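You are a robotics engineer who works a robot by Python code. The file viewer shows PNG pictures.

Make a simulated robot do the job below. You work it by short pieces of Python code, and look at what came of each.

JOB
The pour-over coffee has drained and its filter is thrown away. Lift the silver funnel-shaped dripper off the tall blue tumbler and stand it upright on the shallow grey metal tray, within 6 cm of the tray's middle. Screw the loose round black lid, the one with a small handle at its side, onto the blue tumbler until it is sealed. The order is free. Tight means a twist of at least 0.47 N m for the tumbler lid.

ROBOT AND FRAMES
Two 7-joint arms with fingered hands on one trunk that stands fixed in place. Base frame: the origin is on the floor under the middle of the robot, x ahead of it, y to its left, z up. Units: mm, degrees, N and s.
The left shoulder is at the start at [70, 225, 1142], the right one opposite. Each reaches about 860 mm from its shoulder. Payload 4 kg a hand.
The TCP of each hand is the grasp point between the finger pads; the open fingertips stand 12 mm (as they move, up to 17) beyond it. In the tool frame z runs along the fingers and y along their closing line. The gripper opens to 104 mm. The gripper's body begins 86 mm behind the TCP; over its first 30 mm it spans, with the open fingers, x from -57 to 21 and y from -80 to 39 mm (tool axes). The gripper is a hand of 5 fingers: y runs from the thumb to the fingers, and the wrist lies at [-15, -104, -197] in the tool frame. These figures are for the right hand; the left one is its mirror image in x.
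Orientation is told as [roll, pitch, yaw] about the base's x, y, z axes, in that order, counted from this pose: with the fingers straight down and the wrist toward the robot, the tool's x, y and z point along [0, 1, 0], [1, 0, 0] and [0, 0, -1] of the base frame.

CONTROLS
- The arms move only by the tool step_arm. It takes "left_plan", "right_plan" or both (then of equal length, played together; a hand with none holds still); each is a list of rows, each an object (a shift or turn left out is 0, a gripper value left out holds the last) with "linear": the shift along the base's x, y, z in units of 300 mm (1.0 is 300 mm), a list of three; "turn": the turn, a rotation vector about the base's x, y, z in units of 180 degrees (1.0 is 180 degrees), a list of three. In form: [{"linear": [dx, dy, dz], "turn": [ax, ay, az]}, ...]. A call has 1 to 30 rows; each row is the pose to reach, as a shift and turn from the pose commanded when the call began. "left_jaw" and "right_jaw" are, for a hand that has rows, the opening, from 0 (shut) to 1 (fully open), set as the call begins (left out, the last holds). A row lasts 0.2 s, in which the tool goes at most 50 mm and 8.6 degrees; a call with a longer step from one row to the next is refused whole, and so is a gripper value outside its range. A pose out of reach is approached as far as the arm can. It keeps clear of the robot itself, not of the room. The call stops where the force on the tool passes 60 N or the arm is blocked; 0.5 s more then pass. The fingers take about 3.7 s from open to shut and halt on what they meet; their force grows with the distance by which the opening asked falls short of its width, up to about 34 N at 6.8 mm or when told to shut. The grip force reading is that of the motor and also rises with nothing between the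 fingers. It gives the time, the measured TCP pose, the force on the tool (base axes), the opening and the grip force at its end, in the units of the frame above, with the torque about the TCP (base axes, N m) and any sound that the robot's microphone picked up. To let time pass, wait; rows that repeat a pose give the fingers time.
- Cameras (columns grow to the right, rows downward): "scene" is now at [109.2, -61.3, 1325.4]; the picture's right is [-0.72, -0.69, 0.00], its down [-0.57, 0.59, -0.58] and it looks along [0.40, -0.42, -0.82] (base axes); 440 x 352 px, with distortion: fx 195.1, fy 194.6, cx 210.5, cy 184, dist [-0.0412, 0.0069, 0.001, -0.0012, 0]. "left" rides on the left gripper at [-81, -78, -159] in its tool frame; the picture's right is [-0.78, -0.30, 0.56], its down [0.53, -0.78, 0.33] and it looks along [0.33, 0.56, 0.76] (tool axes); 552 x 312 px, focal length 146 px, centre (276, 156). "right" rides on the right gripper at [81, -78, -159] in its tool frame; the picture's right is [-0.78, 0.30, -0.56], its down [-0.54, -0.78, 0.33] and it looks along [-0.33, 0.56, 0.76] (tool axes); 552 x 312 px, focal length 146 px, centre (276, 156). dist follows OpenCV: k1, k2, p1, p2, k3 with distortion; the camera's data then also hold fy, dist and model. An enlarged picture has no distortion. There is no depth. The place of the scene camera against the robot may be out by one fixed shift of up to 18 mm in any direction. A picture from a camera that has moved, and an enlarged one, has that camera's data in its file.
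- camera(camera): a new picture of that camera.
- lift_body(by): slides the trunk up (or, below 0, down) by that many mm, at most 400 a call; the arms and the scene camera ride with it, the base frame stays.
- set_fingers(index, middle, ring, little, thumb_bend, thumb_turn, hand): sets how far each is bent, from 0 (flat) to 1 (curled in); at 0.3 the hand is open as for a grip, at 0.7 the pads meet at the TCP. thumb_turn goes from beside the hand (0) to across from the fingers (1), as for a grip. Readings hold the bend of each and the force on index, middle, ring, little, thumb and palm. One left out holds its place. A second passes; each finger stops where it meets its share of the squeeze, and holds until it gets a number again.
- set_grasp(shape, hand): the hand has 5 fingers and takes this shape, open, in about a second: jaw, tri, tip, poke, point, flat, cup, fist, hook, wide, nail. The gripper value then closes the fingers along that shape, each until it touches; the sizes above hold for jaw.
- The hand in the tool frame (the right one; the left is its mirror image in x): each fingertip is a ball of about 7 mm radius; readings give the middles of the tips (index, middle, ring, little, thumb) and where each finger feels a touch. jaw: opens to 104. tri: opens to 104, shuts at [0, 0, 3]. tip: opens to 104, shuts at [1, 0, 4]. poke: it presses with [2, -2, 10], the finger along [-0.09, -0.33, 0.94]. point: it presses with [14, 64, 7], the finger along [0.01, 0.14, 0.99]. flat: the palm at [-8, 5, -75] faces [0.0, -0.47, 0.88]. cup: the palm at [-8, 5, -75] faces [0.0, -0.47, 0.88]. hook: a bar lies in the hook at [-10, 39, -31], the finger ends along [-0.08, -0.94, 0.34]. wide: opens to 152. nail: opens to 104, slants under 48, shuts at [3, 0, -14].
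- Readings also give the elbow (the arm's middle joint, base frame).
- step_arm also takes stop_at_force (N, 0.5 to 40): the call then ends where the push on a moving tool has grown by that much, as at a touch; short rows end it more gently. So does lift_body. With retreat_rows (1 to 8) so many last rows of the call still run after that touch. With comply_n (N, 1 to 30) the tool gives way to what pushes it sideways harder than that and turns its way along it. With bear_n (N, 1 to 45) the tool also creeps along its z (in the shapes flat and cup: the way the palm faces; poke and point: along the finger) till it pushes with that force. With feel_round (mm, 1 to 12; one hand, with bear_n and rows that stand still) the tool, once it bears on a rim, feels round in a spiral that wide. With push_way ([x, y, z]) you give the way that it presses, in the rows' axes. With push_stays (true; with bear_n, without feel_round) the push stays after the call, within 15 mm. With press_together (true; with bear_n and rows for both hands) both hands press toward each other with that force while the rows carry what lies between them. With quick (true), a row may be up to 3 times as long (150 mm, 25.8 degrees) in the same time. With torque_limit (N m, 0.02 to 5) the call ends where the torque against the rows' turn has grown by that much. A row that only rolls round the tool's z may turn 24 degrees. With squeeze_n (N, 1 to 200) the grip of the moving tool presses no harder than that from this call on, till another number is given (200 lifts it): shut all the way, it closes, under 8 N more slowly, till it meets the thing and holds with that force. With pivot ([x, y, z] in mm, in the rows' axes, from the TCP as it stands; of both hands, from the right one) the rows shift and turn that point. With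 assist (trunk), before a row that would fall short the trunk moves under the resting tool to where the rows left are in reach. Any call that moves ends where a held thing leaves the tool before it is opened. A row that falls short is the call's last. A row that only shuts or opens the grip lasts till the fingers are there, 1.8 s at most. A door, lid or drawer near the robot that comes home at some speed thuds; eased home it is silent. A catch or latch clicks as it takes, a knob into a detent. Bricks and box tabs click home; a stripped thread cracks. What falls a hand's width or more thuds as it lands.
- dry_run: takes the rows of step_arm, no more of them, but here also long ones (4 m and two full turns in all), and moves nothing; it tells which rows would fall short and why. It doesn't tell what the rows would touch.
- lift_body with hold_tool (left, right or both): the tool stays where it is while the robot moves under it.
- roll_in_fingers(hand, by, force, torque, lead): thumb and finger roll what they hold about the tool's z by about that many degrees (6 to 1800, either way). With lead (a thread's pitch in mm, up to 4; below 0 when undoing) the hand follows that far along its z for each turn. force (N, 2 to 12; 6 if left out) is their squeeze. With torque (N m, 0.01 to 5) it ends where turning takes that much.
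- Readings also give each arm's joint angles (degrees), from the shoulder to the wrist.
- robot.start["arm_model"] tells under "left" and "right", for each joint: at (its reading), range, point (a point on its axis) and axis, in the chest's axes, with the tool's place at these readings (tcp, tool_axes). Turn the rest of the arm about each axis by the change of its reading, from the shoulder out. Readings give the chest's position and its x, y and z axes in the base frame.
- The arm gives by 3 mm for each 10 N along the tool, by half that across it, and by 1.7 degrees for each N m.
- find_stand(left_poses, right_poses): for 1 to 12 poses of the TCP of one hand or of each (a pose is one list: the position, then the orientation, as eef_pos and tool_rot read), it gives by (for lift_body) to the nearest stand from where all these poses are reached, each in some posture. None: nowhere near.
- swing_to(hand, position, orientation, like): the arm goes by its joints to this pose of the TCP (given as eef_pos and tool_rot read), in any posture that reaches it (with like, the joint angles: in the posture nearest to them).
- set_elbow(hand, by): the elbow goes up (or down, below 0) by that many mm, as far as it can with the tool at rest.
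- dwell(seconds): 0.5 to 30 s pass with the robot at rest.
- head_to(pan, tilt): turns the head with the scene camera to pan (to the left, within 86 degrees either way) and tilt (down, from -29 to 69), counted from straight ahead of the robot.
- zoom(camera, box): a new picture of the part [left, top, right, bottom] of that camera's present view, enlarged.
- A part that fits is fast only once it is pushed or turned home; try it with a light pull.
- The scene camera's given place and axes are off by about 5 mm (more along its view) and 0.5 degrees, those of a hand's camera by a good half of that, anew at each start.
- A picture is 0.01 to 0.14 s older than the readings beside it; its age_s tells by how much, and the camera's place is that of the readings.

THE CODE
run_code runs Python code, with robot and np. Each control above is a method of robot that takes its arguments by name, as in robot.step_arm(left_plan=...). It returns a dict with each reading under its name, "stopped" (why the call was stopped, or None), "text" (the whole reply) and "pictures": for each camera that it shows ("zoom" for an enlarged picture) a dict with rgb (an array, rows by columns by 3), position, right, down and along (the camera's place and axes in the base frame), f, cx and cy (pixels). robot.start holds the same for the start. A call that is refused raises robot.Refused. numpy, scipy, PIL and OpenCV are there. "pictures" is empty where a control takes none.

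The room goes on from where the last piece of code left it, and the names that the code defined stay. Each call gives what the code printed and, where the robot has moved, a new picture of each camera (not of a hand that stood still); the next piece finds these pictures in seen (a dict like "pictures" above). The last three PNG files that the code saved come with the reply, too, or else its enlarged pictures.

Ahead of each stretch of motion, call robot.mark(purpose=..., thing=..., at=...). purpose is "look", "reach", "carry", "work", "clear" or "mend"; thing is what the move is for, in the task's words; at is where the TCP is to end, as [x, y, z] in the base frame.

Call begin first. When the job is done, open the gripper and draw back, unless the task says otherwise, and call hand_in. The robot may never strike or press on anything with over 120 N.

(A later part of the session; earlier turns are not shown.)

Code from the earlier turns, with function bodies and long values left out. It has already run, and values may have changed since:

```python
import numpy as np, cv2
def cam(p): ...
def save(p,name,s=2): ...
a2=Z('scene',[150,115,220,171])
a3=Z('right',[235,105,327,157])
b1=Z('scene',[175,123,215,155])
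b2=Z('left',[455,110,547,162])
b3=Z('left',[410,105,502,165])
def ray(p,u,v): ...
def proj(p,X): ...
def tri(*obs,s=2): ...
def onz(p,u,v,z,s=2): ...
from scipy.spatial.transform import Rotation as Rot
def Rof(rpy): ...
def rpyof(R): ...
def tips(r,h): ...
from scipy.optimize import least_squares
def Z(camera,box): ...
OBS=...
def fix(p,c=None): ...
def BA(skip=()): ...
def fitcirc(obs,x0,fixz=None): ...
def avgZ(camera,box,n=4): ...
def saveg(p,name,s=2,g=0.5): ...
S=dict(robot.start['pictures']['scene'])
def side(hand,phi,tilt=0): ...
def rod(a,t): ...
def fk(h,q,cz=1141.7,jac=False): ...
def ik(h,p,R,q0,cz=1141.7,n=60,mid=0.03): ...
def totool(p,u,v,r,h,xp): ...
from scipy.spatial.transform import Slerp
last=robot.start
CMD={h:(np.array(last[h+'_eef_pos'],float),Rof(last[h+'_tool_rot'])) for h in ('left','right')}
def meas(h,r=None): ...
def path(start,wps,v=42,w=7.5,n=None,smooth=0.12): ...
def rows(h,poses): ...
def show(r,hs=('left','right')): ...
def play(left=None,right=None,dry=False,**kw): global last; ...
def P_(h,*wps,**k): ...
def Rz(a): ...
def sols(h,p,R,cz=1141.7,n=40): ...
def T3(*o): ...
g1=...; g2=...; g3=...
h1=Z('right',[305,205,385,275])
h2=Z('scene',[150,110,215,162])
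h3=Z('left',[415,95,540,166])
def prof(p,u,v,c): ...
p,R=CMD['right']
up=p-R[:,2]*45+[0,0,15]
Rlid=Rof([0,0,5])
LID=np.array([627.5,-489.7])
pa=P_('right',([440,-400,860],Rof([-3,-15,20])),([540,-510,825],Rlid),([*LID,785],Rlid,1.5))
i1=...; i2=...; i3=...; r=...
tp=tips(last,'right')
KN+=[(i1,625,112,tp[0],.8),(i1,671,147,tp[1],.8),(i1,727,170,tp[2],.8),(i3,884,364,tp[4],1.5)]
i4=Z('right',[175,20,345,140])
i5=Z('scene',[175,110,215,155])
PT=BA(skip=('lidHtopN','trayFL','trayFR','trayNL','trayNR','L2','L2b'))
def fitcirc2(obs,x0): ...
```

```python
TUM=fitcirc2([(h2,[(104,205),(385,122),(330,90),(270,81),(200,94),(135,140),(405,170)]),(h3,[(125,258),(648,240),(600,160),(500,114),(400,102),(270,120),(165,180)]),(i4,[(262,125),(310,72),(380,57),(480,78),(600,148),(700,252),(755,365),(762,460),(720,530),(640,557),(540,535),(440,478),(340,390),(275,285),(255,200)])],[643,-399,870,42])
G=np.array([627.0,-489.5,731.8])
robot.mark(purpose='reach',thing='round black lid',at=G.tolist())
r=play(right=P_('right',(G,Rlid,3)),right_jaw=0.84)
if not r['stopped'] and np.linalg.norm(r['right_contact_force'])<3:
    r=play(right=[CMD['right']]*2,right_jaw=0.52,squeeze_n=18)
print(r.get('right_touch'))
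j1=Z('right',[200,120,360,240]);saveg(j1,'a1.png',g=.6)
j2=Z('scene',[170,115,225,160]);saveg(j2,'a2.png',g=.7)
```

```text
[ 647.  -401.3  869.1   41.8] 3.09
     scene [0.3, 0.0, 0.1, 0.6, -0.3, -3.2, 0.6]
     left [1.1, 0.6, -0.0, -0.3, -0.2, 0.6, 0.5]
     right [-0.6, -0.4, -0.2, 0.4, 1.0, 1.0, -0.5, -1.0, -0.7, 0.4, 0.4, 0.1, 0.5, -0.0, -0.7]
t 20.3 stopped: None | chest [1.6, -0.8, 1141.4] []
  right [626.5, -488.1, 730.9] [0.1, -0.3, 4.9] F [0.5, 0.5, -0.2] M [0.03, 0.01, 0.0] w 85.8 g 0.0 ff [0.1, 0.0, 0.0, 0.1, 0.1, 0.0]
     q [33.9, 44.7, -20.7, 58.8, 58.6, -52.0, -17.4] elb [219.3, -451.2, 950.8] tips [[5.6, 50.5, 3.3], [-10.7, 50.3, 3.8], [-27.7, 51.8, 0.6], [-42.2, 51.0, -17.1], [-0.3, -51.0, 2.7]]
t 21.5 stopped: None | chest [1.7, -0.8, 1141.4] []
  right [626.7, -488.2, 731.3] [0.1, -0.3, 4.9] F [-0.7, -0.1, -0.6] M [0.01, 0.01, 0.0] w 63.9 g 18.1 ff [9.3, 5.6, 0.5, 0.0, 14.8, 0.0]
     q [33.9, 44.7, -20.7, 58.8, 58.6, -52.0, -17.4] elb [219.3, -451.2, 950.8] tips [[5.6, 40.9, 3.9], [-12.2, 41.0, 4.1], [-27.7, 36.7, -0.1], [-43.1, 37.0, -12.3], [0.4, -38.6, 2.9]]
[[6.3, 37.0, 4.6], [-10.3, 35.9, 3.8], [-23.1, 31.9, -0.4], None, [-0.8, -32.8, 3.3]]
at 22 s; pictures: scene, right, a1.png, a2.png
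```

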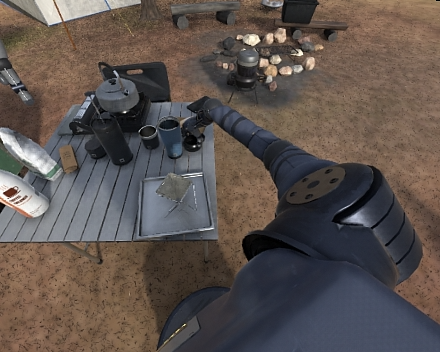

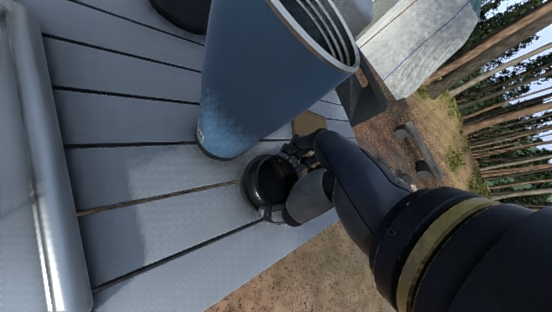

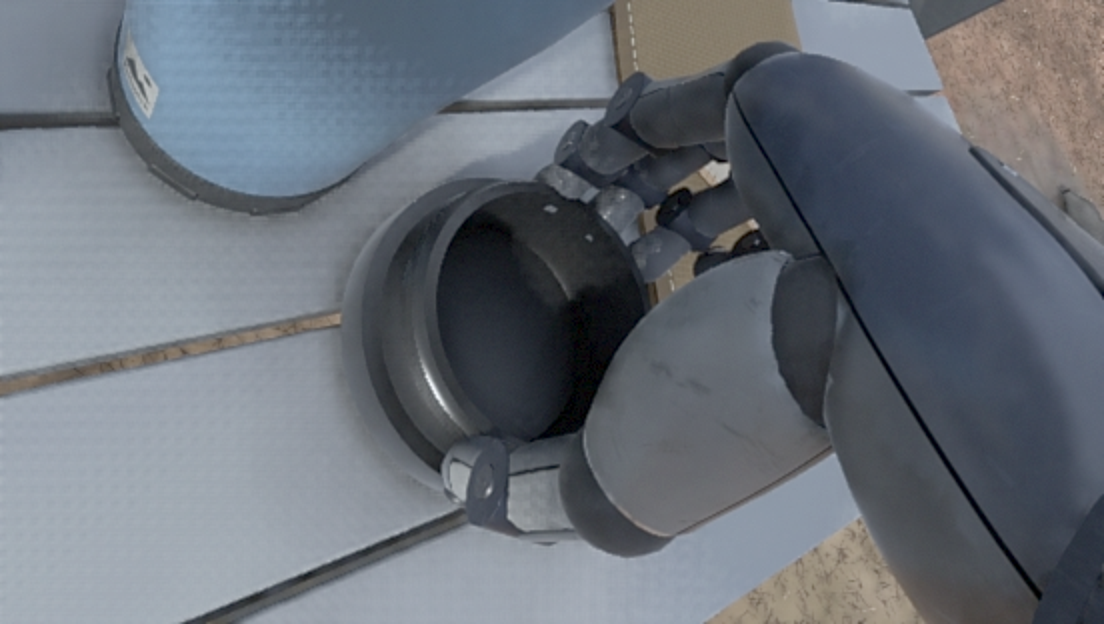

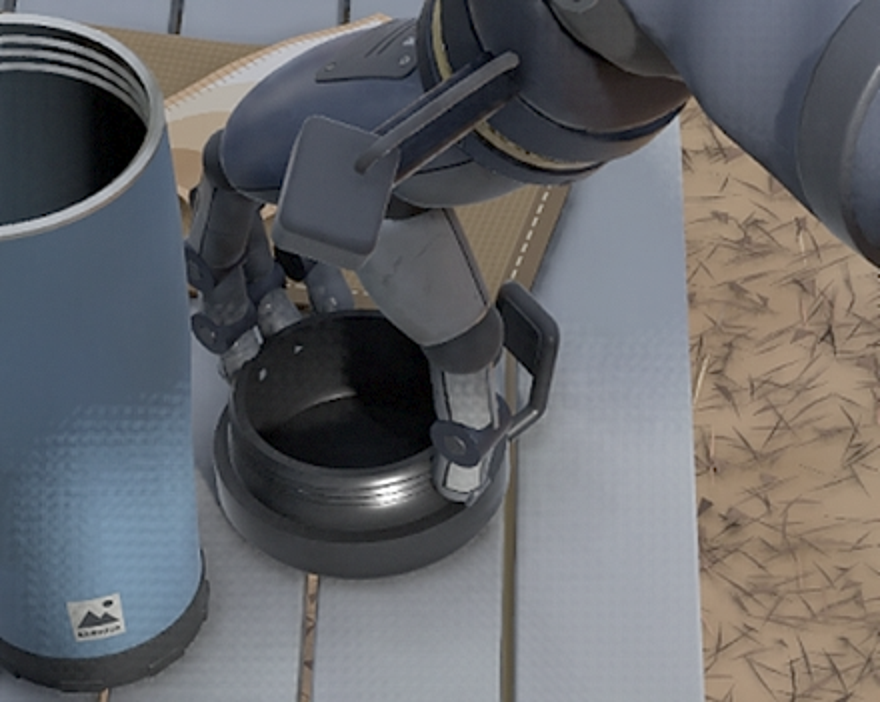

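```python
def ikpath(h,pa,q=None,cz=None,verbose=False):
    q=np.array(last[h+'_joint angles']) if q is None else q;cz=cz or last['chest position'][2];em=0
    for p,R in pa:
        q,e,P=ik(h,p,R,q,cz,n=22);em=max(em,e)
        if verbose: print('   ',q.round(0),round(e,1),P[3].round(0))
    print(h,q.round(0),round(em,1),P[3].round(0));return q
Rr=side('right',90,0);pr=np.array([520,-190,965.])
def leftof(Rr,g): return Rr@np.diag([-1,1,-1.])@Rz(-g)
Rl_=leftof(Rr,30);print(Rl_)
pl=pr+Rr@np.array([-1.5,1.5,26])
def mix(A,B,f): return Slerp([0,1],Rot.from_matrix([A,B]))(f).as_matrix()
wr=[([622,-496,755],Rlid,3),([590,-505,810],Rlid,1.2),([525,-440,905],mix(Rlid,Rr,.35)),(pr,Rr)]
paR=P_('right',*wr)
paL=P_('left',(pl+[0,60,0],Rl_),n=len(paR))
play(left=paL,right=paR,dry=True)
play(left=paL+[(pl+[0,30,0],Rl_),(pl,Rl_)],right=paR,dry=True)
q1=ikpath('right',paR,verbose=True);q2=ikpath('left',paL+[(pl,Rl_)])
Rs=side('right',30,15);TG=np.array([646.5,-400.8,808])
pb=path((pr,Rr),[(pr-[0,70,0],Rr),(TG-Rs[:,2]*110+[0,0,30],Rs),(TG,Rs)])
q1=ikpath('right',pb,q1,verbose=True)
pc=path((pl,Rl_),[([530,-60,960],Rof([0,0,100]))]);q2=ikpath('left',pc,q2,verbose=True)
```

```text
[[-0.5    0.866 -0.   ]
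 [ 0.    -0.    -1.   ]
 [-0.866 -0.5    0.   ]]
18 rows: every row is in reach
left fingertips at the last pose, as now bent (base frame): [[575.0, -107.0, 941.0], [567.0, -108.0, 925.0], [559.0, -104.0, 910.0], [549.0, -85.0, 899.0], [470.0, -107.0, 994.0]]
right fingertips at the last pose, as now bent (base frame): [[560.0, -186.0, 971.0], [560.0, -186.0, 953.0], [555.0, -190.0, 937.0], [556.0, -202.0, 922.0], [481.0, -187.0, 964.0]]
20 rows: every row is in reach
left fingertips at the last pose, as now bent (base frame): [[575.0, -167.0, 941.0], [567.0, -168.0, 925.0], [559.0, -164.0, 910.0], [549.0, -145.0, 899.0], [470.0, -167.0, 994.0]]
right fingertips at the last pose, as now bent (base frame): [[560.0, -186.0, 971.0], [560.0, -186.0, 953.0], [555.0, -190.0, 937.0], [556.0, -202.0, 922.0], [481.0, -187.0, 964.0]]
    [ 34.  45. -21.  59.  59. -53. -17.] 0.0 [ 220. -454.  955.]
    [ 34.  46. -20.  61.  59. -54. -17.] 0.0 [ 217. -458.  958.]
    [ 32.  49. -19.  65.  60. -56. -14.] 0.0 [ 206. -469.  964.]
    [ 30.  52. -18.  70.  62. -58. -12.] 0.0 [ 192. -482.  973.]
    [ 28.  56. -15.  75.  66. -61. -10.] 0.0 [ 177. -494.  982.]
    [ 25.  58. -11.  79.  72. -64.  -7.] 0.0 [ 163. -503.  989.]
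    [ 21.  60.  -7.  81.  80. -66.  -5.] 0.0 [ 150. -509.  993.]
    [ 18.  61.  -2.  84.  87. -67.  -3.] 0.0 [ 138. -514.  996.]
    [ 14.  61.   2.  86.  92. -68.   0.] 0.0 [ 129. -514.  993.]
    [ 12.  60.   5.  88.  97. -68.   4.] 0.0 [ 125. -510.  984.]
    [ 11.  57.   6.  90.  99. -67.   8.] 0.0 [ 124. -502.  970.]
    [ 10.  54.   7.  93. 102. -66.  11.] 0.0 [ 123. -492.  954.]
    [  9.  50.   7.  95. 103. -64.  15.] 0.0 [ 122. -479.  937.]
    [  8.  46.   7.  98. 105. -61.  18.] 0.0 [ 121. -463.  918.]
    [  7.  41.   6. 100. 106. -58.  21.] 0.0 [ 120. -445.  900.]
    [  6.  37.   5. 102. 106. -55.  23.] 0.0 [ 119. -423.  881.]
    [  6.  33.   5. 103. 106. -53.  24.] 0.0 [ 118. -406.  869.]
    [  5.  31.   4. 104. 106. -52.  25.] 0.0 [ 118. -396.  863.]
right [  5.  31.   4. 104. 106. -52.  25.] 0.0 [ 118. -396.  863.]
left [  47.   19.  -65.  104. -152.   36.  -41.] 0.0 [311. 314. 932.]
    [  5.  31.   6. 102. 108. -54.  24.] 0.0 [ 117. -398.  864.]
    [  5.  32.   9. 100. 110. -57.  22.] 0.0 [ 116. -404.  868.]
    [  4.  34.  13.  98. 111. -58.  21.] 0.0 [ 107. -411.  871.]
    [  1.  34.  16.  99. 108. -55.  22.] 0.0 [  93. -413.  871.]
    [ -3.  34.  18. 100. 104. -50.  24.] 0.0 [  77. -413.  870.]
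    [ -6.  33.  20. 102.  99. -44.  27.] 0.0 [  62. -412.  870.]
    [ -8.  33.  21. 103.  93. -38.  31.] 0.0 [  49. -412.  870.]
    [-11.  33.  21. 104.  85. -33.  37.] 0.0 [  39. -411.  871.]
    [-12.  32.  22. 104.  73. -28.  46.] 0.0 [  34. -407.  868.]
    [-11.  29.  23. 104.  59. -27.  55.] 0.0 [  36. -390.  857.]
    [ -7.  24.  23. 103.  49. -28.  58.] 0.0 [  52. -365.  843.]
    [ -3.  20.  22.  99.  42. -27.  59.] 0.0 [  75. -344.  833.]
    [  2.  17.  19.  93.  39. -24.  58.] 0.0 [ 102. -328.  829.]
    [  6.  16.  17.  88.  38. -21.  57.] 0.0 [ 120. -320.  829.]
    [  7.  15.  16.  85.  37. -20.  56.] 0.0 [ 129. -316.  829.]
right [  7.  15.  16.  85.  37. -20.  56.] 0.0 [ 129. -316.  829.]
    [  47.   18.  -64.  105. -152.   40.  -42.] 0.0 [309. 311. 929.]
    [  47.   17.  -63.  107. -152.   48.  -40.] 0.0 [313. 307. 931.]
    [  50.   16.  -63.  109. -151.   58.  -36.] 0.0 [323. 301. 942.]
    [  54.   15.  -64.  109. -150.   68.  -32.] 0.0 [337. 294. 958.]
    [  59.   14.  -66.  109. -147.   76.  -28.] 0.0 [352. 286. 979.]
    [  63.   12.  -68.  107. -143.   84.  -25.] 0.0 [ 366.  277. 1002.]
    [  68.   10.  -70.  105. -138.   90.  -21.] 0.0 [ 378.  266. 1027.]
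    [  73.    8.  -72.  102. -132.   95.  -18.] 0.0 [ 388.  254. 1053.]
    [  78.    6.  -75.   97. -126.   99.  -15.] 0.0 [ 395.  241. 1079.]
    [  83.    4.  -78.   92. -119.  102.  -13.] 0.0 [ 399.  227. 1104.]
    [  87.    1.  -82.   87. -112.  105.  -12.] 0.0 [ 401.  212. 1129.]
    [  92.   -2.  -86.   80. -105.  106.  -11.] 0.0 [ 400.  194. 1153.]
    [ 95.  -5. -91.  73. -98. 108. -12.] 0.0 [ 396.  174. 1172.]
    [ 98.  -9. -96.  65. -91. 110. -13.] 0.0 [ 390.  151. 1187.]
    [ 102.  -15. -105.   56.  -81.  111.  -16.] 0.0 [ 379.  124. 1202.]
    [ 104.  -19. -112.   49.  -74.  112.  -20.] 0.0 [ 370.  102. 1208.]
    [ 105.  -21. -117.   46.  -70.  113.  -22.] 0.1 [ 365.   90. 1209.]
left [ 105.  -21. -117.   46.  -70.  113.  -22.] 0.1 [ 365.   90. 1209.]
at 22 s; pictures: scene
```

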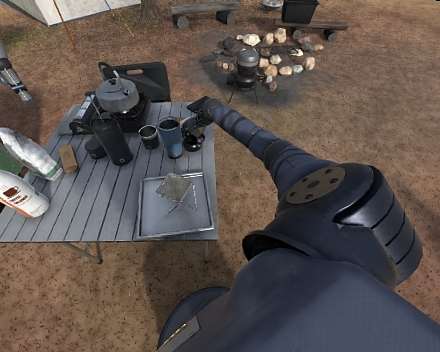

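```python
robot.mark(purpose='carry',thing='round black lid (turn it over into the left hand)',at=pr.tolist())
r=play(left=paL,right=paR)
print(r.get('right_touch'))
def Zat(camera,X,half):
    p=robot.camera(camera=camera)['pictures'][camera];p['name']=camera
    u,v=proj(fix(p),np.array(X,float))[0];H,W=p['rgb'].shape[:2];hv=half*H/W
    u=min(max(u,half),W-half);v=min(max(v,hv),H-hv)
    return Z(camera,[int(u-half),int(v-hv),int(u+half),int(v+hv)])
k1=Zat('scene',pr+[0,25,0],42);saveg(k1,'a1.png',g=.6)
k2=Zat('left',pr+[0,25,0],80);saveg(k2,'a2.png',g=.6)
k3=Z('right',[200,120,360,240]);saveg(k3,'a3.png',g=.6)
```

```text
t 25.5 stopped: None | chest [1.8, -0.5, 1141.4] []
  left [522.3, -104.7, 963.1] [-89.8, 30.2, -0.1] F [-0.6, 1.2, -0.1] M [-0.04, 0.0, 0.02] w 103.7 g 0.2 ff [0.1, 0.0, 0.1, 0.0, 0.0, 0.0]
     q [48.9, 29.6, -66.1, 109.6, -145.2, 31.5, -42.5] elb [299.4, 373.1, 953.8] tips [[-5.8, 58.5, 2.9], [11.2, 58.8, 4.0], [28.2, 59.6, -0.1], [42.4, 56.9, -18.8], [0.3, -59.0, 2.1]]
  right [518.5, -189.8, 964.8] [90.2, 0.1, -0.1] F [0.2, 0.3, -0.5] M [0.01, 0.02, 0.01] w 61.3 g 18.0 ff [10.0, 6.4, 1.5, 0.0, 16.7, 0.0]
     q [5.4, 30.8, 4.5, 104.1, 106.0, -52.1, 25.3] elb [117.1, -395.8, 861.4] tips [[6.3, 39.9, 4.6], [-10.3, 40.1, 3.9], [-26.8, 33.8, 0.3], [-43.3, 35.8, -12.1], [-0.1, -39.3, 3.0]]
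[[4.8, 36.4, 4.3], [-9.1, 36.2, 4.6], [-22.8, 31.4, 0.2], None, [-1.1, -33.9, 3.1]]
at 25 s; pictures: scene, right, left, a1.png, a2.png, a3.png
```

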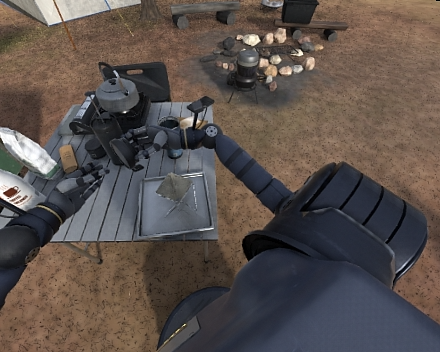

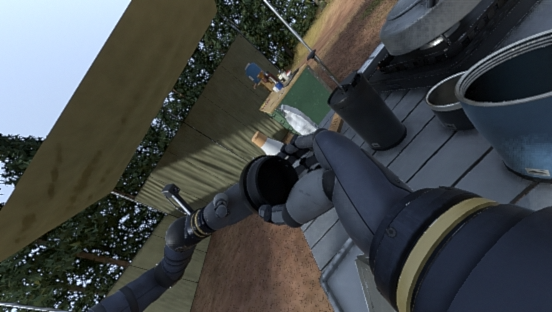

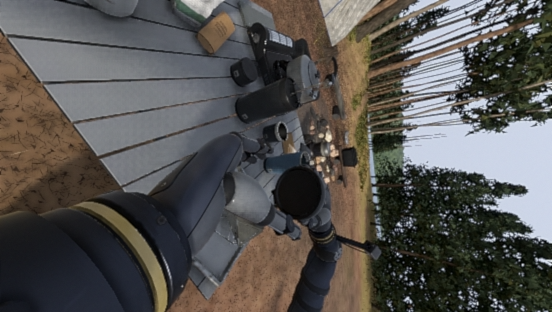

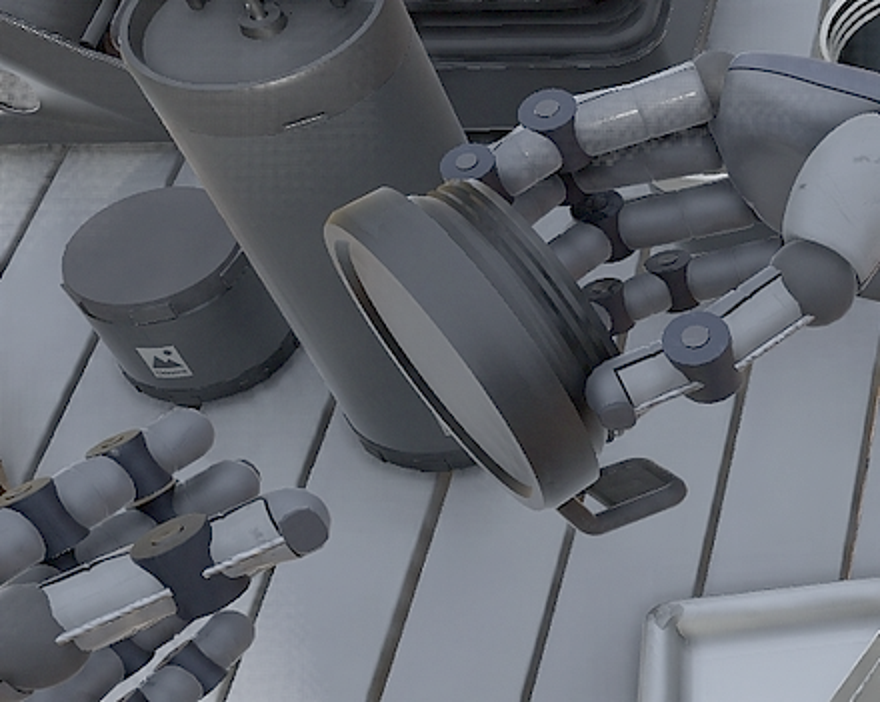

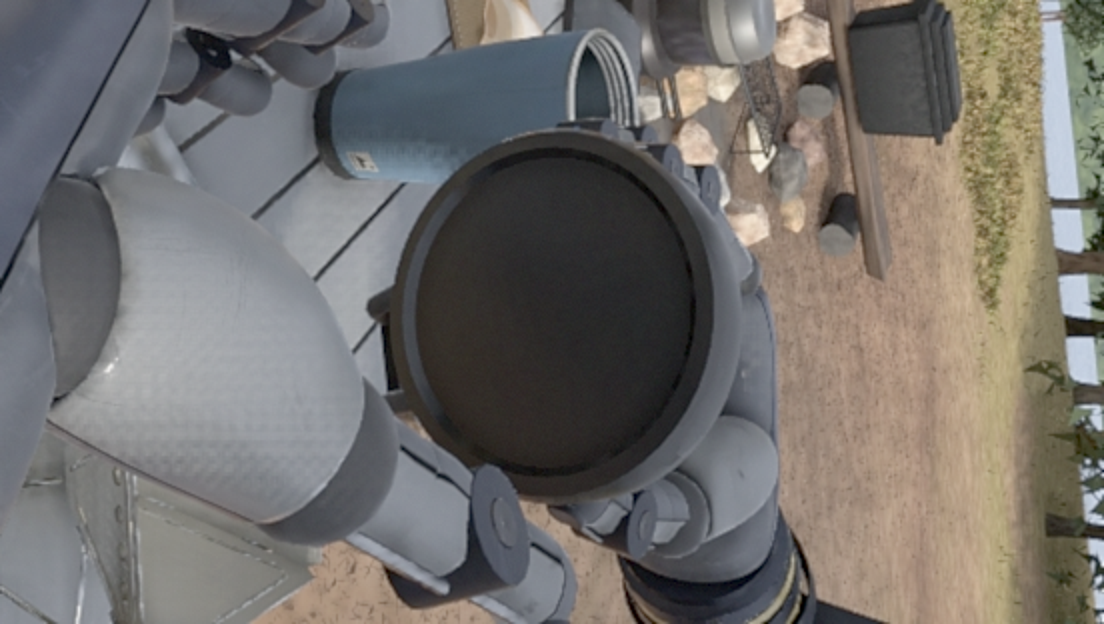

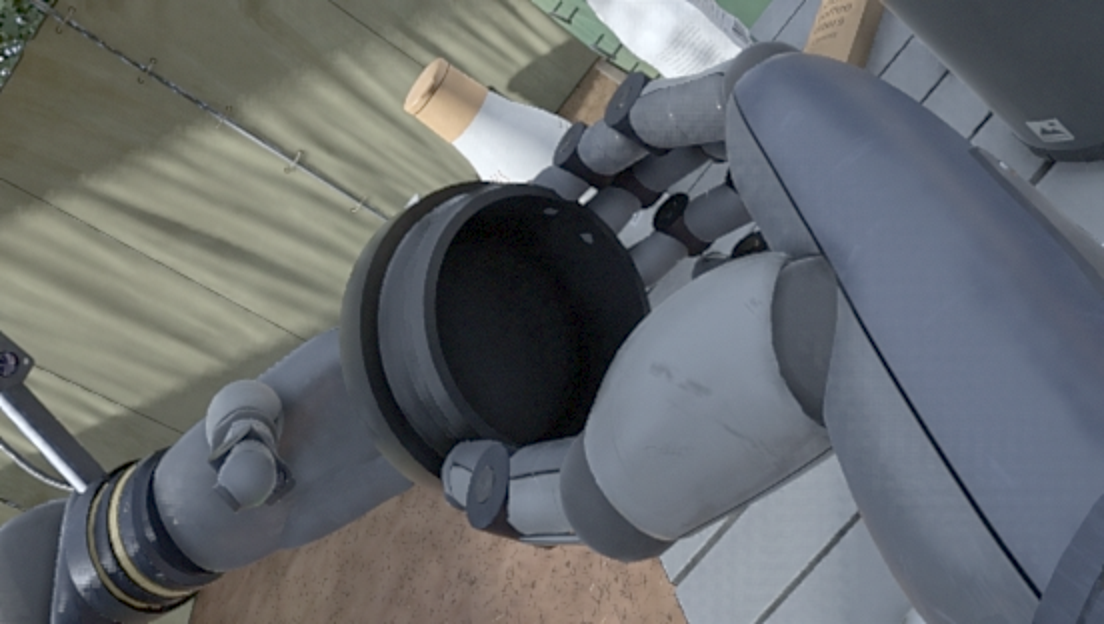

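```python
tl=tips(last,'left');tr=tips(last,'right')
print(proj(fix(k1),tl)*2,proj(fix(k1),tr[4])*2,proj(fix(k2),tl)*2,proj(fix(k3),tl[4])*2,proj(fix(k2),PT['logo'])*2)
KN+=[(k1,300,520,tl[4],1.),(k1,187,433,tl[0],1.),(k1,232,487,tl[1],1.),(k1,612,395,tr[4],1.),(k2,310,62,tl[1],.8),(k2,243,90,tl[2],.8),(k3,247,472,tl[4],1.)]
OBS['logo']+=[(k2,361,161)]
PT=BA(skip=('lidHtopN','trayFL','trayFR','trayNL','trayNR','L2','L2b'))
def fitc3(obs,c0,n0,r0,free_n=False,fix_r=False):
    n0=np.array(n0,float);e1_=np.cross(n0,[.3,.2,.9]);e1_/=np.linalg.norm(e1_);e2_=np.cross(n0,e1_)
    def un(x):
        n=n0+(x[4]*e1_+x[5]*e2_ if free_n else 0);return x[:3],n/np.linalg.norm(n),(r0 if fix_r else x[3])
    th=np.linspace(0,2*np.pi,721)
    Q=[(fix(p),np.array(pts,float)/2) for p,pts in obs]
    def res(x):
        c,n,r_=un(x);a=np.cross(n,e2_);a/=np.linalg.norm(a);b=np.cross(n,a)
        C=c+r_*(np.outer(np.cos(th),a)+np.outer(np.sin(th),b));out=[]
        for q,pts in Q:
            uv=proj(q,C);sc=np.linalg.norm(c-q['position'])/q['f']
            for pt in pts:
                i=np.argmin(np.linalg.norm(uv[:-1]-pt,axis=1));t=uv[i+1]-uv[i];t/=np.linalg.norm(t);dd=pt-uv[i];out.append((t[0]*dd[1]-t[1]*dd[0])*sc)
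        return np.r_[out,1e-3*(x[3]-r0),1e-3*x[4:]]
    s=least_squares(res,np.r_[c0,r0,0,0],x_scale=[1,1,1,1,.02,.02],diff_step=None);c,n,r_=un(s.x);print(c.round(1),n.round(3),round(r_,1),'rms',s.fun.std().round(2));return c,n,r_
ob=[(k1,[(326,238),(345,300),(400,382),(460,452),(520,503),(542,500),(528,448),(480,370),(420,290),(360,232)]),(k2,[(392,320),(415,225),(480,157),(560,133),(640,157),(695,225),(713,300),(695,395),(640,465),(560,497),(450,455),(405,390)])]
c,n,r_=fitc3(ob,[520,-160,963],[0,1,0],42);fitc3(ob,[520,-160,963],[0,1,0],42,True)
pm,Rm=meas('right');print(Rm.T@(c-pm))
ob2=[(k1,[(386,188),(440,225),(500,295),(555,372),(592,445),(597,475)]),(k3,[(358,330),(375,265),(420,205),(480,183),(370,400),(410,455)]),(k2,[(741,310),(720,410),(725,235)])]
c2_,n2,r2=fitc3(ob2,[520,-176,963],[0,1,0],42);print(Rm.T@(c2_-pm))
```

```text
[[180.834 439.768]
 [226.606 491.074]
 [252.62  551.107]
 [223.84  634.757]
 [287.247 528.653]] [[616.792 400.386]] [[361.597  22.195]
 [308.613  62.719]
 [243.55   92.656]
 [144.909 109.274]
 [527.252 579.767]] [[240.694 480.483]] [[367.582 165.079]]
scene [  5.378 -12.121   0.249  -0.207   0.106  -0.077]
right [-2.293  0.555 -1.114 -0.222 -0.214 -0.294]
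left [-1.554 -2.568 -1.752 -0.129  0.317 -0.14 ]
cost 25.89128619379994
L1 [ 581.2 -352.7  868.4] [np.float64(0.3), np.float64(0.2), np.float64(0.2), np.float64(0.6), np.float64(0.5)]
L3 [ 692.2 -334.   869.2] [np.float64(0.3), np.float64(0.3), np.float64(0.1), np.float64(0.1)]
logo [ 617.3 -383.   730.5] [np.float64(0.7), np.float64(0.7), np.float64(0.7), np.float64(0.7), np.float64(1.1), np.float64(0.2), np.float64(0.3), np.float64(0.9), np.float64(1.3)]
farL [ 708.5 -386.6  957.7] [np.float64(0.2), np.float64(0.2), np.float64(0.0)]
farR [ 666.1 -459.   958.4] [np.float64(0.2), np.float64(0.0), np.float64(0.2)]
rightF [ 660.  -461.   957.9] [np.float64(0.5), np.float64(0.4), np.float64(0.1)]
rightN [ 587.6 -419.2  958.2] [np.float64(0.1), np.float64(0.1)]
nearR [ 585.7 -412.7  957.8] [np.float64(0.1), np.float64(0.1)]
nearL [ 627.  -339.6  958.5] [np.float64(0.4), np.float64(0.4), np.float64(0.1)]
leftN [ 632.  -338.2  958.9] [np.float64(0.5), np.float64(0.5)]
leftF [ 705.7 -379.6  958.4] [np.float64(0.3), np.float64(0.3), np.float64(0.3)]
riv1 [ 621.4 -362.   941.9] [np.float64(0.1), np.float64(0.1)]
riv4 [ 602.  -396.9  941.2] [np.float64(0.0), np.float64(0.0)]
tableC [ 247.1 -249.3  696.9] [np.float64(0.1), np.float64(0.1)]
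clothFR [ 699.  -663.7  709.3] [np.float64(0.1), np.float64(0.1)]
L1b [ 371.6 -268.8  710.3] [np.float64(0.5), np.float64(0.5)]
L3b [ 435.9 -175.9  709.1] [np.float64(0.9), np.float64(0.5), np.float64(0.9)]
patch [ 736.2 -528.   707. ] [np.float64(0.2), np.float64(0.4), np.float64(0.2), np.float64(0.2)]
[ 521.6 -159.9  962.3] [0. 1. 0.] 41.8 rms 1.14
[ 521.4 -159.6  962.7] [-0.04   0.998  0.04 ] 41.1 rms 0.45
[-2.615  3.093 29.858]
[ 521.3 -175.6  962.4] [0. 1. 0.] 42.4 rms 0.58
[-2.401  2.748 14.168]
at 25 s; pictures: none, as the robot has not moved
```

```python
pl=np.array([520.6,-163.6,963.2])
robot.mark(purpose='reach',thing='round black lid',at=pl.tolist())
r=play(left=P_('left',(pl,Rl_,3)),left_jaw=0.95)
if not r['stopped'] and np.linalg.norm(r['left_contact_force'])<3:
    r=play(left=[CMD['left']]*2,left_jaw=0.62,squeeze_n=20);show(r,('right',))
print(r.get('left_touch'),r.get('right_touch'))
k1=Zat('scene',pr+[0,25,0],42);saveg(k1,'a1.png',g=.6)
k2=Z('left',[192,125,352,245]);saveg(k2,'a2.png',g=.6)
k3=Z('right',[200,120,360,240]);saveg(k3,'a3.png',g=.6)
```

```text
t 27.2 stopped: None | chest [1.8, -0.8, 1141.4] []
  left [521.0, -165.3, 963.8] [-89.8, 30.1, -0.1] F [-0.2, -0.1, 0.6] M [0.0, 0.01, 0.02] w 95.2 g 0.1 ff [0.0, 0.0, 0.0, 0.1, 0.0, 0.0]
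     q [48.0, 18.8, -65.6, 104.3, -151.4, 35.9, -41.0] elb [313.8, 312.7, 934.5] tips [[-6.2, 56.0, 4.4], [11.1, 56.2, 3.6], [26.8, 56.6, 0.7], [42.7, 55.2, -17.6], [0.7, -57.0, 1.5]]
t 28.6 stopped: None | chest [1.7, -0.8, 1141.4] []
  left [520.5, -165.3, 964.0] [-89.8, 30.1, -0.1] F [-1.8, -0.1, 1.5] M [0.0, 0.02, -0.02] w 80.3 g 19.9 ff [10.6, 5.5, 0.0, 0.0, 18.3, 0.0]
     q [48.0, 18.9, -65.6, 104.3, -151.4, 35.9, -41.0] elb [313.8, 312.7, 934.5] tips [[-5.9, 49.0, 4.2], [10.7, 48.1, 4.2], [27.2, 43.8, -0.4], [41.7, 45.4, -12.7], [0.5, -46.3, 2.4]]
t 28.6 stopped: None | chest [1.7, -0.8, 1141.4] []
  right [518.7, -191.4, 964.7] [90.1, 0.1, -0.1] F [2.4, 0.5, -1.4] M [-0.02, 0.02, -0.02] w 61.3 g 18.3 ff [10.5, 7.2, 1.7, 0.0, 16.2, 0.0]
     q [5.4, 30.8, 4.5, 104.0, 105.9, -52.1, 25.3] elb [114.4, -395.2, 861.2] tips [[6.3, 39.9, 4.6], [-10.3, 40.1, 3.9], [-26.8, 33.8, 0.3], [-43.3, 35.8, -12.1], [0.7, -38.7, 3.1]]
[[-5.6, 43.6, 2.6], [10.6, 44.1, 4.1], None, None, [0.4, -40.9, 2.4]] [[4.9, 36.8, 4.6], [-9.5, 36.6, 4.3], [-23.1, 31.1, 0.3], None, [-0.9, -34.7, 2.9]]
at 29 s; pictures: scene, left, a1.png, a2.png, a3.png
```

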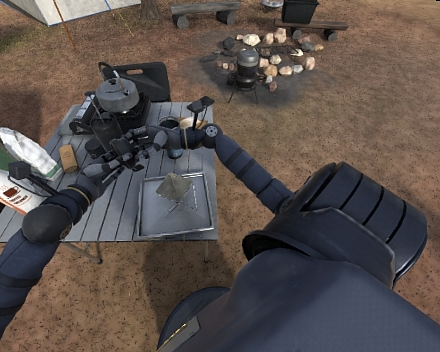

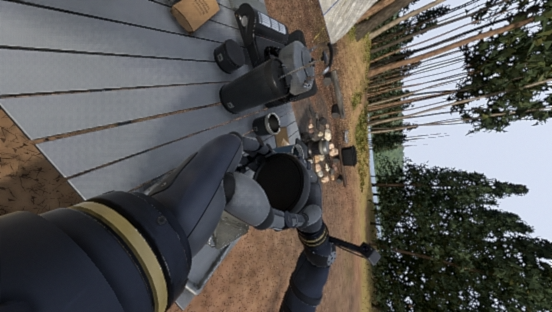

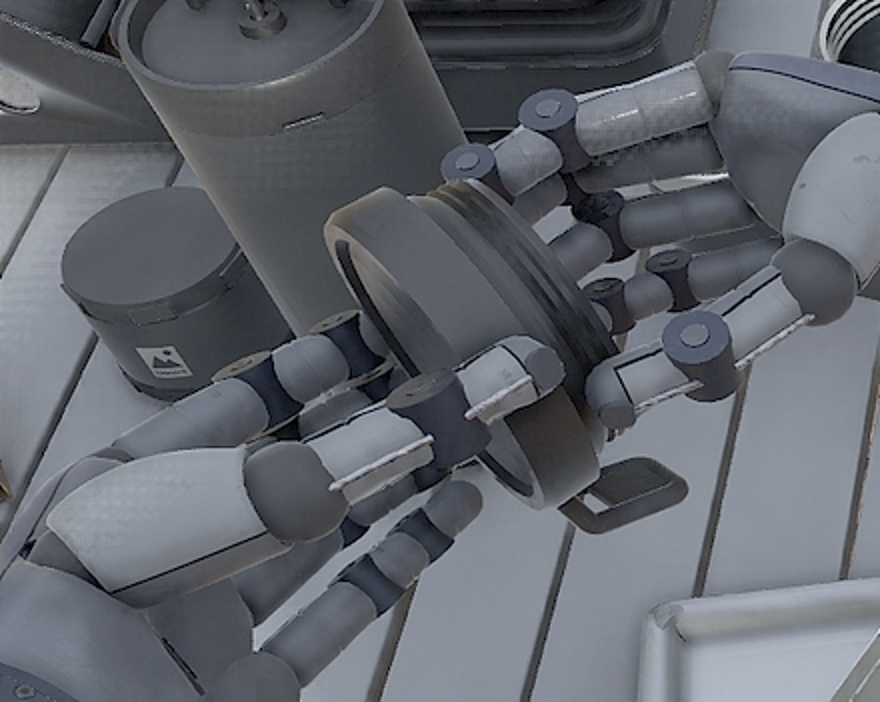

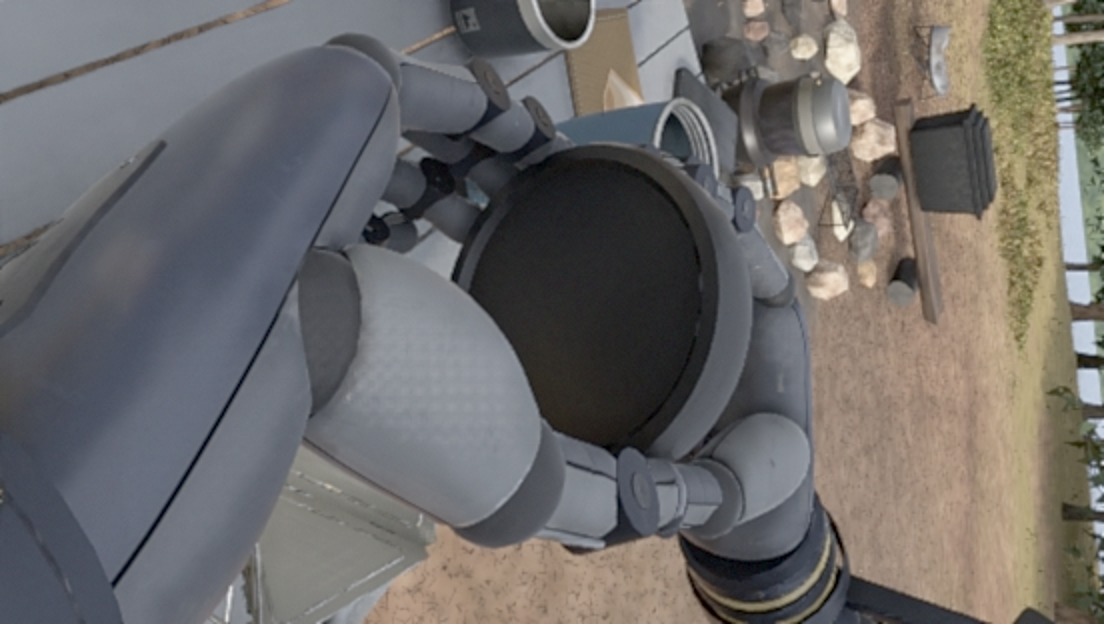

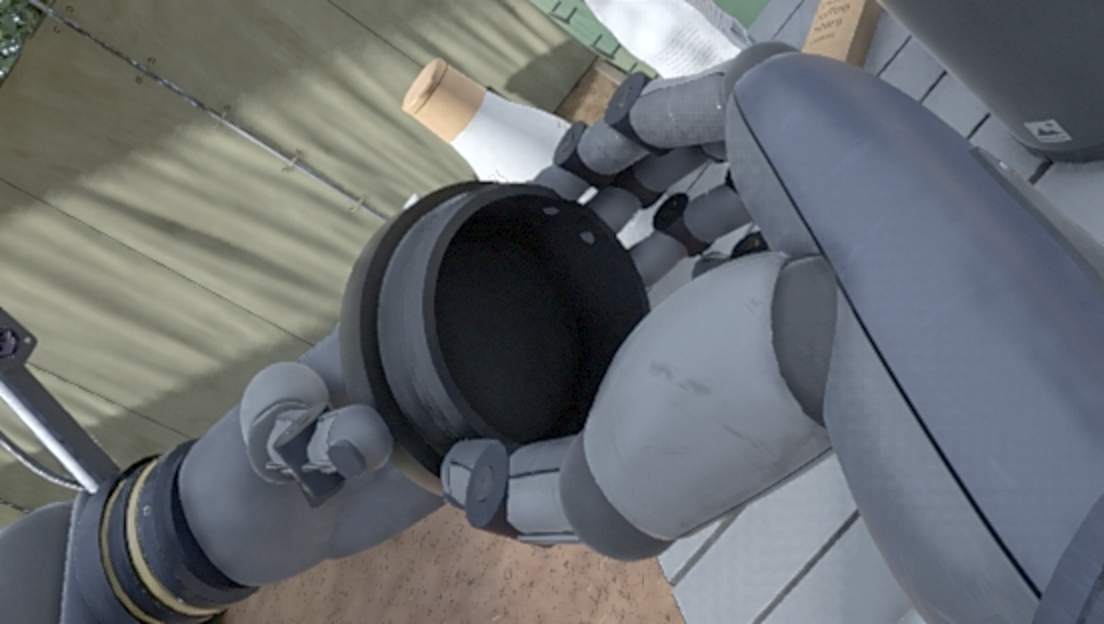

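```python
DC=np.array([onz(fix(i2),u,v,798) for u,v in [(323,462),(390,368),(505,405),(437,513)]]);print(DC,DC.mean(0))
print('tray',[T3(*OBS[k])[0] for k in ('trayFL','trayFR','trayNL','trayNR')])
TUM=fitcirc2([(h2,[(104,205),(385,122),(330,90),(270,81),(200,94),(405,170)]),(h3,[(125,258),(648,240),(600,160),(500,114),(400,102),(270,120),(165,180)]),(i4,[(262,125),(310,72),(380,57),(480,78),(600,148),(700,252),(755,365),(762,460),(720,530),(640,557),(540,535),(440,478),(340,390),(275,285),(255,200)])],[643,-399,870,42])
for z in (760,780,800): print('coffee',z,np.linalg.norm(onz(fix(h3),290,300,z)[:2]-TUM[:2]))
TZ=701
print('edge',onz(fix(S),2,241,TZ,s=1),onz(fix(S),130,240,TZ,s=1))
edges=np.concatenate([np.linspace(DC[i],DC[(i+1)%4],12) for i in range(4)])
balls=[([-43,57,-19],9),([-45,45,-50],10),([-42,25,-85],17),([-38,5,-105],22),([-15,-45,-150],42),([-15,-104,-197],48),([-10,-25,-90],25),([-28,60,0],9)]
def clear(pa):
    return round(min(np.linalg.norm(edges-(p+R@np.array(b)),axis=1).min()-rr for p,R in pa for b,rr in balls))
TG=np.array([TUM[0],TUM[1],800.])
for phi in (25,35,45):
    Rs=side('right',phi,10)
    pb=path((pr-[0,45,0],Rr),[([515,-360,930],mix(Rr,Rs,.5)),(TG-Rs[:,2]*90+[0,0,12],Rs),(TG,Rs,2)]);print(phi,clear(pb))
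for W in ([530,-60],[535,-50]):
  for phi in (35,45,55,65): print(W,phi,clear([(np.array([*W,800]),side('right',phi,10))]))
```

```text
[[ 476.7 -196.4  798. ]
 [ 506.5 -276.9  798. ]
 [ 424.8 -311.2  798. ]
 [ 393.7 -223.3  798. ]] [ 450.425 -251.95   798.   ]
tray [array([ 610.2, -211.9,  718.4]), array([ 466.4, -397.9,  722.6]), array([432.9, -74.4, 721.5]), array([ 290.1, -262.1,  718.1])]
[ 647.  -400.2  868.8   42. ] 1.42
     scene [-0.0, -0.2, -0.5, -0.3, -1.4, 0.8]
     left [0.8, 0.4, -0.3, -0.7, -0.7, 0.0, 0.1]
     right [-0.7, -0.5, -0.2, 0.5, 1.2, 1.4, 0.1, -0.4, -0.0, 0.8, 0.5, 0.2, 0.4, -0.2, -0.8]
coffee 760 43.051248530094945
coffee 780 31.961226509631963
coffee 800 20.8741466891464
edge [762.  267.1 701. ] [453.1 -43.9 701. ]
25 33
35 71
45 108
[530, -60] 35 52
[530, -60] 45 39
[530, -60] 55 18
[530, -60] 65 -5
[535, -50] 35 61
[535, -50] 45 47
[535, -50] 55 26
[535, -50] 65 2
at 29 s; pictures: none, as the robot has not moved
```

```python
W=np.array([532,-57.]);Rs=side('right',35,10);Rw=side('right',45,10)
back=pr-[0,45,0]
wR=[([515,-360,930],mix(Rr,Rs,.5)),(TG-Rs[:,2]*90+[0,0,10],Rs),(TG,Rs,2)]
play(right=P_('right',(back,Rr),*wR),dry=True)
play(right=[(back,Rr)]+[(np.array(w[0],float),w[1]) for w in wR]+[(TG+[0,0,75],Rs),(np.array([*W,875]),Rw),(np.array([*W,800]),Rw)],dry=True)
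for y0 in (80,90,100,110):
    pc=P_('left',([*W,1010],Rof([0,0,y0-20])))
    print(y0,len(pc));play(left=pc+[(np.array([*W,900]),Rof([0,0,y0]))]+[(np.array([*W,885]),Rof([0,0,y])) for y in (60,20,-20,-50,-60,-70,-80,-90,-100,-120)],dry=True)
```

```text
15 rows: every row is in reach
right fingertips at the last pose, as now bent (base frame): [[673.0, -430.0, 805.0], [671.0, -432.0, 788.0], [662.0, -431.0, 773.0], [651.0, -441.0, 759.0], [627.0, -367.0, 799.0]]
7 rows: every row is in reach
right fingertips at the last pose, as now bent (base frame): [[563.0, -82.0, 805.0], [561.0, -84.0, 788.0], [552.0, -84.0, 773.0], [543.0, -96.0, 759.0], [506.0, -28.0, 799.0]]
80 15
26 rows: left hand would fall short: row 22, 23, 24, 25, 26 (row 22: joint 7 at its end (1 is at the shoulder); short by 0.0 mm and 4.0 degrees; another posture of the arm reaches the last pose; with assist the robot looks for a place from which the rows are in reach)
left fingertips at the last pose, as now bent (base frame): [[502.0, -97.0, 882.0], [517.0, -105.0, 882.0], [533.0, -109.0, 886.0], [546.0, -117.0, 899.0], [555.0, -18.0, 883.0]]
90 15
26 rows: left hand would fall short: row 22, 23, 24, 25, 26 (row 22: joint 7 at its end (1 is at the shoulder); short by 0.0 mm and 4.0 degrees; another posture of the arm reaches the last pose; with assist the robot looks for a place from which the rows are in reach)
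left fingertips at the last pose, as now bent (base frame): [[502.0, -97.0, 882.0], [517.0, -105.0, 882.0], [533.0, -109.0, 886.0], [546.0, -117.0, 899.0], [555.0, -18.0, 883.0]]
100 16
27 rows: left hand would fall short: row 23, 24, 25, 26, 27 (row 23: joint 7 at its end (1 is at the shoulder); short by 0.0 mm and 4.0 degrees; another posture of the arm reaches the last pose; with assist the robot looks for a place from which the rows are in reach)
left fingertips at the last pose, as now bent (base frame): [[502.0, -97.0, 882.0], [517.0, -105.0, 882.0], [533.0, -109.0, 886.0], [546.0, -117.0, 899.0], [555.0, -18.0, 883.0]]
110 16
27 rows: left hand would fall short: row 17, 23, 24, 25, 26, 27 (row 17: the arm would meet the robot's body; short by 17.0 mm and 3.0 degrees; another posture of the arm reaches the last pose; with assist the robot looks for a place from which the rows are in reach)
left fingertips at the last pose, as now bent (base frame): [[502.0, -97.0, 882.0], [517.0, -105.0, 882.0], [533.0, -109.0, 886.0], [546.0, -117.0, 899.0], [555.0, -18.0, 883.0]]
at 29 s; pictures: scene
```

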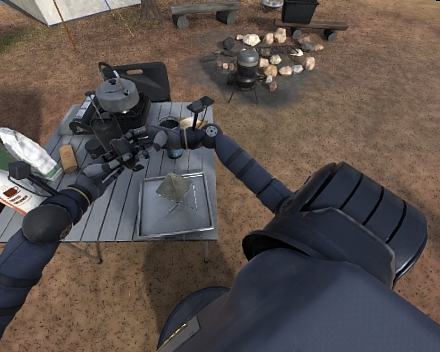

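```python
robot.mark(purpose='clear',thing='round black lid',at=back.tolist())
r=play(right=[CMD['right']]+P_('right',(back,Rr,1.5)),right_jaw=0.8);show(r,('left',))
assert not r['stopped'] and r['left_gripper_width']>74
paR=P_('right',*wR,n=17);paL=P_('left',([*W,1010],Rof([0,0,80])),n=17)
r=play(left=paL,right=paR,dry=True)
if 'every row is in reach' in r['text']:
    robot.mark(purpose='reach',thing='tall blue tumbler',at=TG.tolist())
    r=play(left=paL,right=paR,right_jaw=1.0)
    l1=Zat('scene',TG,45);saveg(l1,'a1.png',g=.7)
    l2=Z('left',[192,125,352,245]);saveg(l2,'a2.png',g=.6)
    l3=Z('right',[150,100,380,270]);saveg(l3,'a3.png',g=.7)
```

```text
t 30.8 stopped: None | chest [1.8, -0.8, 1141.4] []
  right [519.4, -236.3, 964.6] [90.1, 0.1, -0.1] F [-0.2, -0.1, -0.1] M [-0.01, -0.02, 0.02] w 83.7 g 0.1 ff [0.1, 0.0, 0.0, 0.0, 0.0, 0.0]
     q [5.3, 32.9, 9.2, 99.3, 111.1, -57.5, 21.7] elb [114.4, -406.7, 870.6] tips [[5.5, 49.1, 4.0], [-11.2, 47.4, 3.8], [-28.5, 49.2, 0.3], [-43.2, 50.3, -14.9], [0.3, -50.1, 3.1]]
t 30.8 stopped: None | chest [1.8, -0.8, 1141.4] []
  left [521.0, -165.1, 963.6] [-89.8, 30.1, 0.0] F [0.8, 0.0, -0.3] M [0.01, 0.01, 0.01] w 80.2 g 19.8 ff [11.7, 6.1, 0.1, 0.0, 17.8, 0.0]
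     q [48.0, 18.9, -65.6, 104.3, -151.4, 35.9, -41.0] elb [313.8, 312.7, 934.5] tips [[-5.9, 49.0, 4.2], [11.7, 47.9, 3.7], [26.9, 42.9, -0.7], [42.6, 44.3, -13.9], [0.5, -46.3, 2.4]]
17 rows: every row is in reach
left fingertips at the last pose, as now bent (base frame): [[546.0, -10.0, 1007.0], [528.0, -8.0, 1007.0], [513.0, -10.0, 1011.0], [498.0, -7.0, 1024.0], [524.0, -103.0, 1008.0]]
right fingertips at the last pose, as now bent (base frame): [[678.0, -437.0, 805.0], [675.0, -438.0, 788.0], [670.0, -443.0, 772.0], [656.0, -454.0, 760.0], [620.0, -357.0, 799.0]]
t 34.7 stopped: None | chest [1.8, -0.8, 1141.8] []
  left [532.1, -57.0, 1010.2] [0.0, 0.1, 79.8] F [-0.7, -0.4, -0.5] M [0.0, 0.06, 0.0] w 80.3 g 19.9 ff [12.4, 6.3, 0.1, 0.0, 18.2, 0.0]
     q [108.0, -14.3, -104.6, 58.4, -85.1, 115.0, -34.5] elb [372.8, 124.6, 1233.9] tips [[-5.9, 49.0, 4.2], [9.5, 48.5, 3.6], [26.9, 42.9, -0.7], [42.6, 44.3, -13.9], [0.5, -46.3, 2.4]]
  right [646.2, -399.4, 800.2] [80.2, -0.2, -55.0] F [-0.3, 0.1, -0.1] M [0.0, -0.02, -0.02] w 99.1 g 0.1 ff [0.1, 0.0, 0.1, 0.0, 0.0, 0.1]
     q [6.7, 21.1, 10.6, 78.6, 76.2, -13.7, 26.1] elb [125.1, -346.8, 839.7] tips [[6.2, 59.0, 3.1], [-10.1, 59.3, 4.0], [-28.1, 58.5, -0.5], [-42.6, 57.0, -19.7], [-0.3, -59.6, 2.6]]
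at 35 s; pictures: scene, right, left, a1.png, a2.png, a3.png
```

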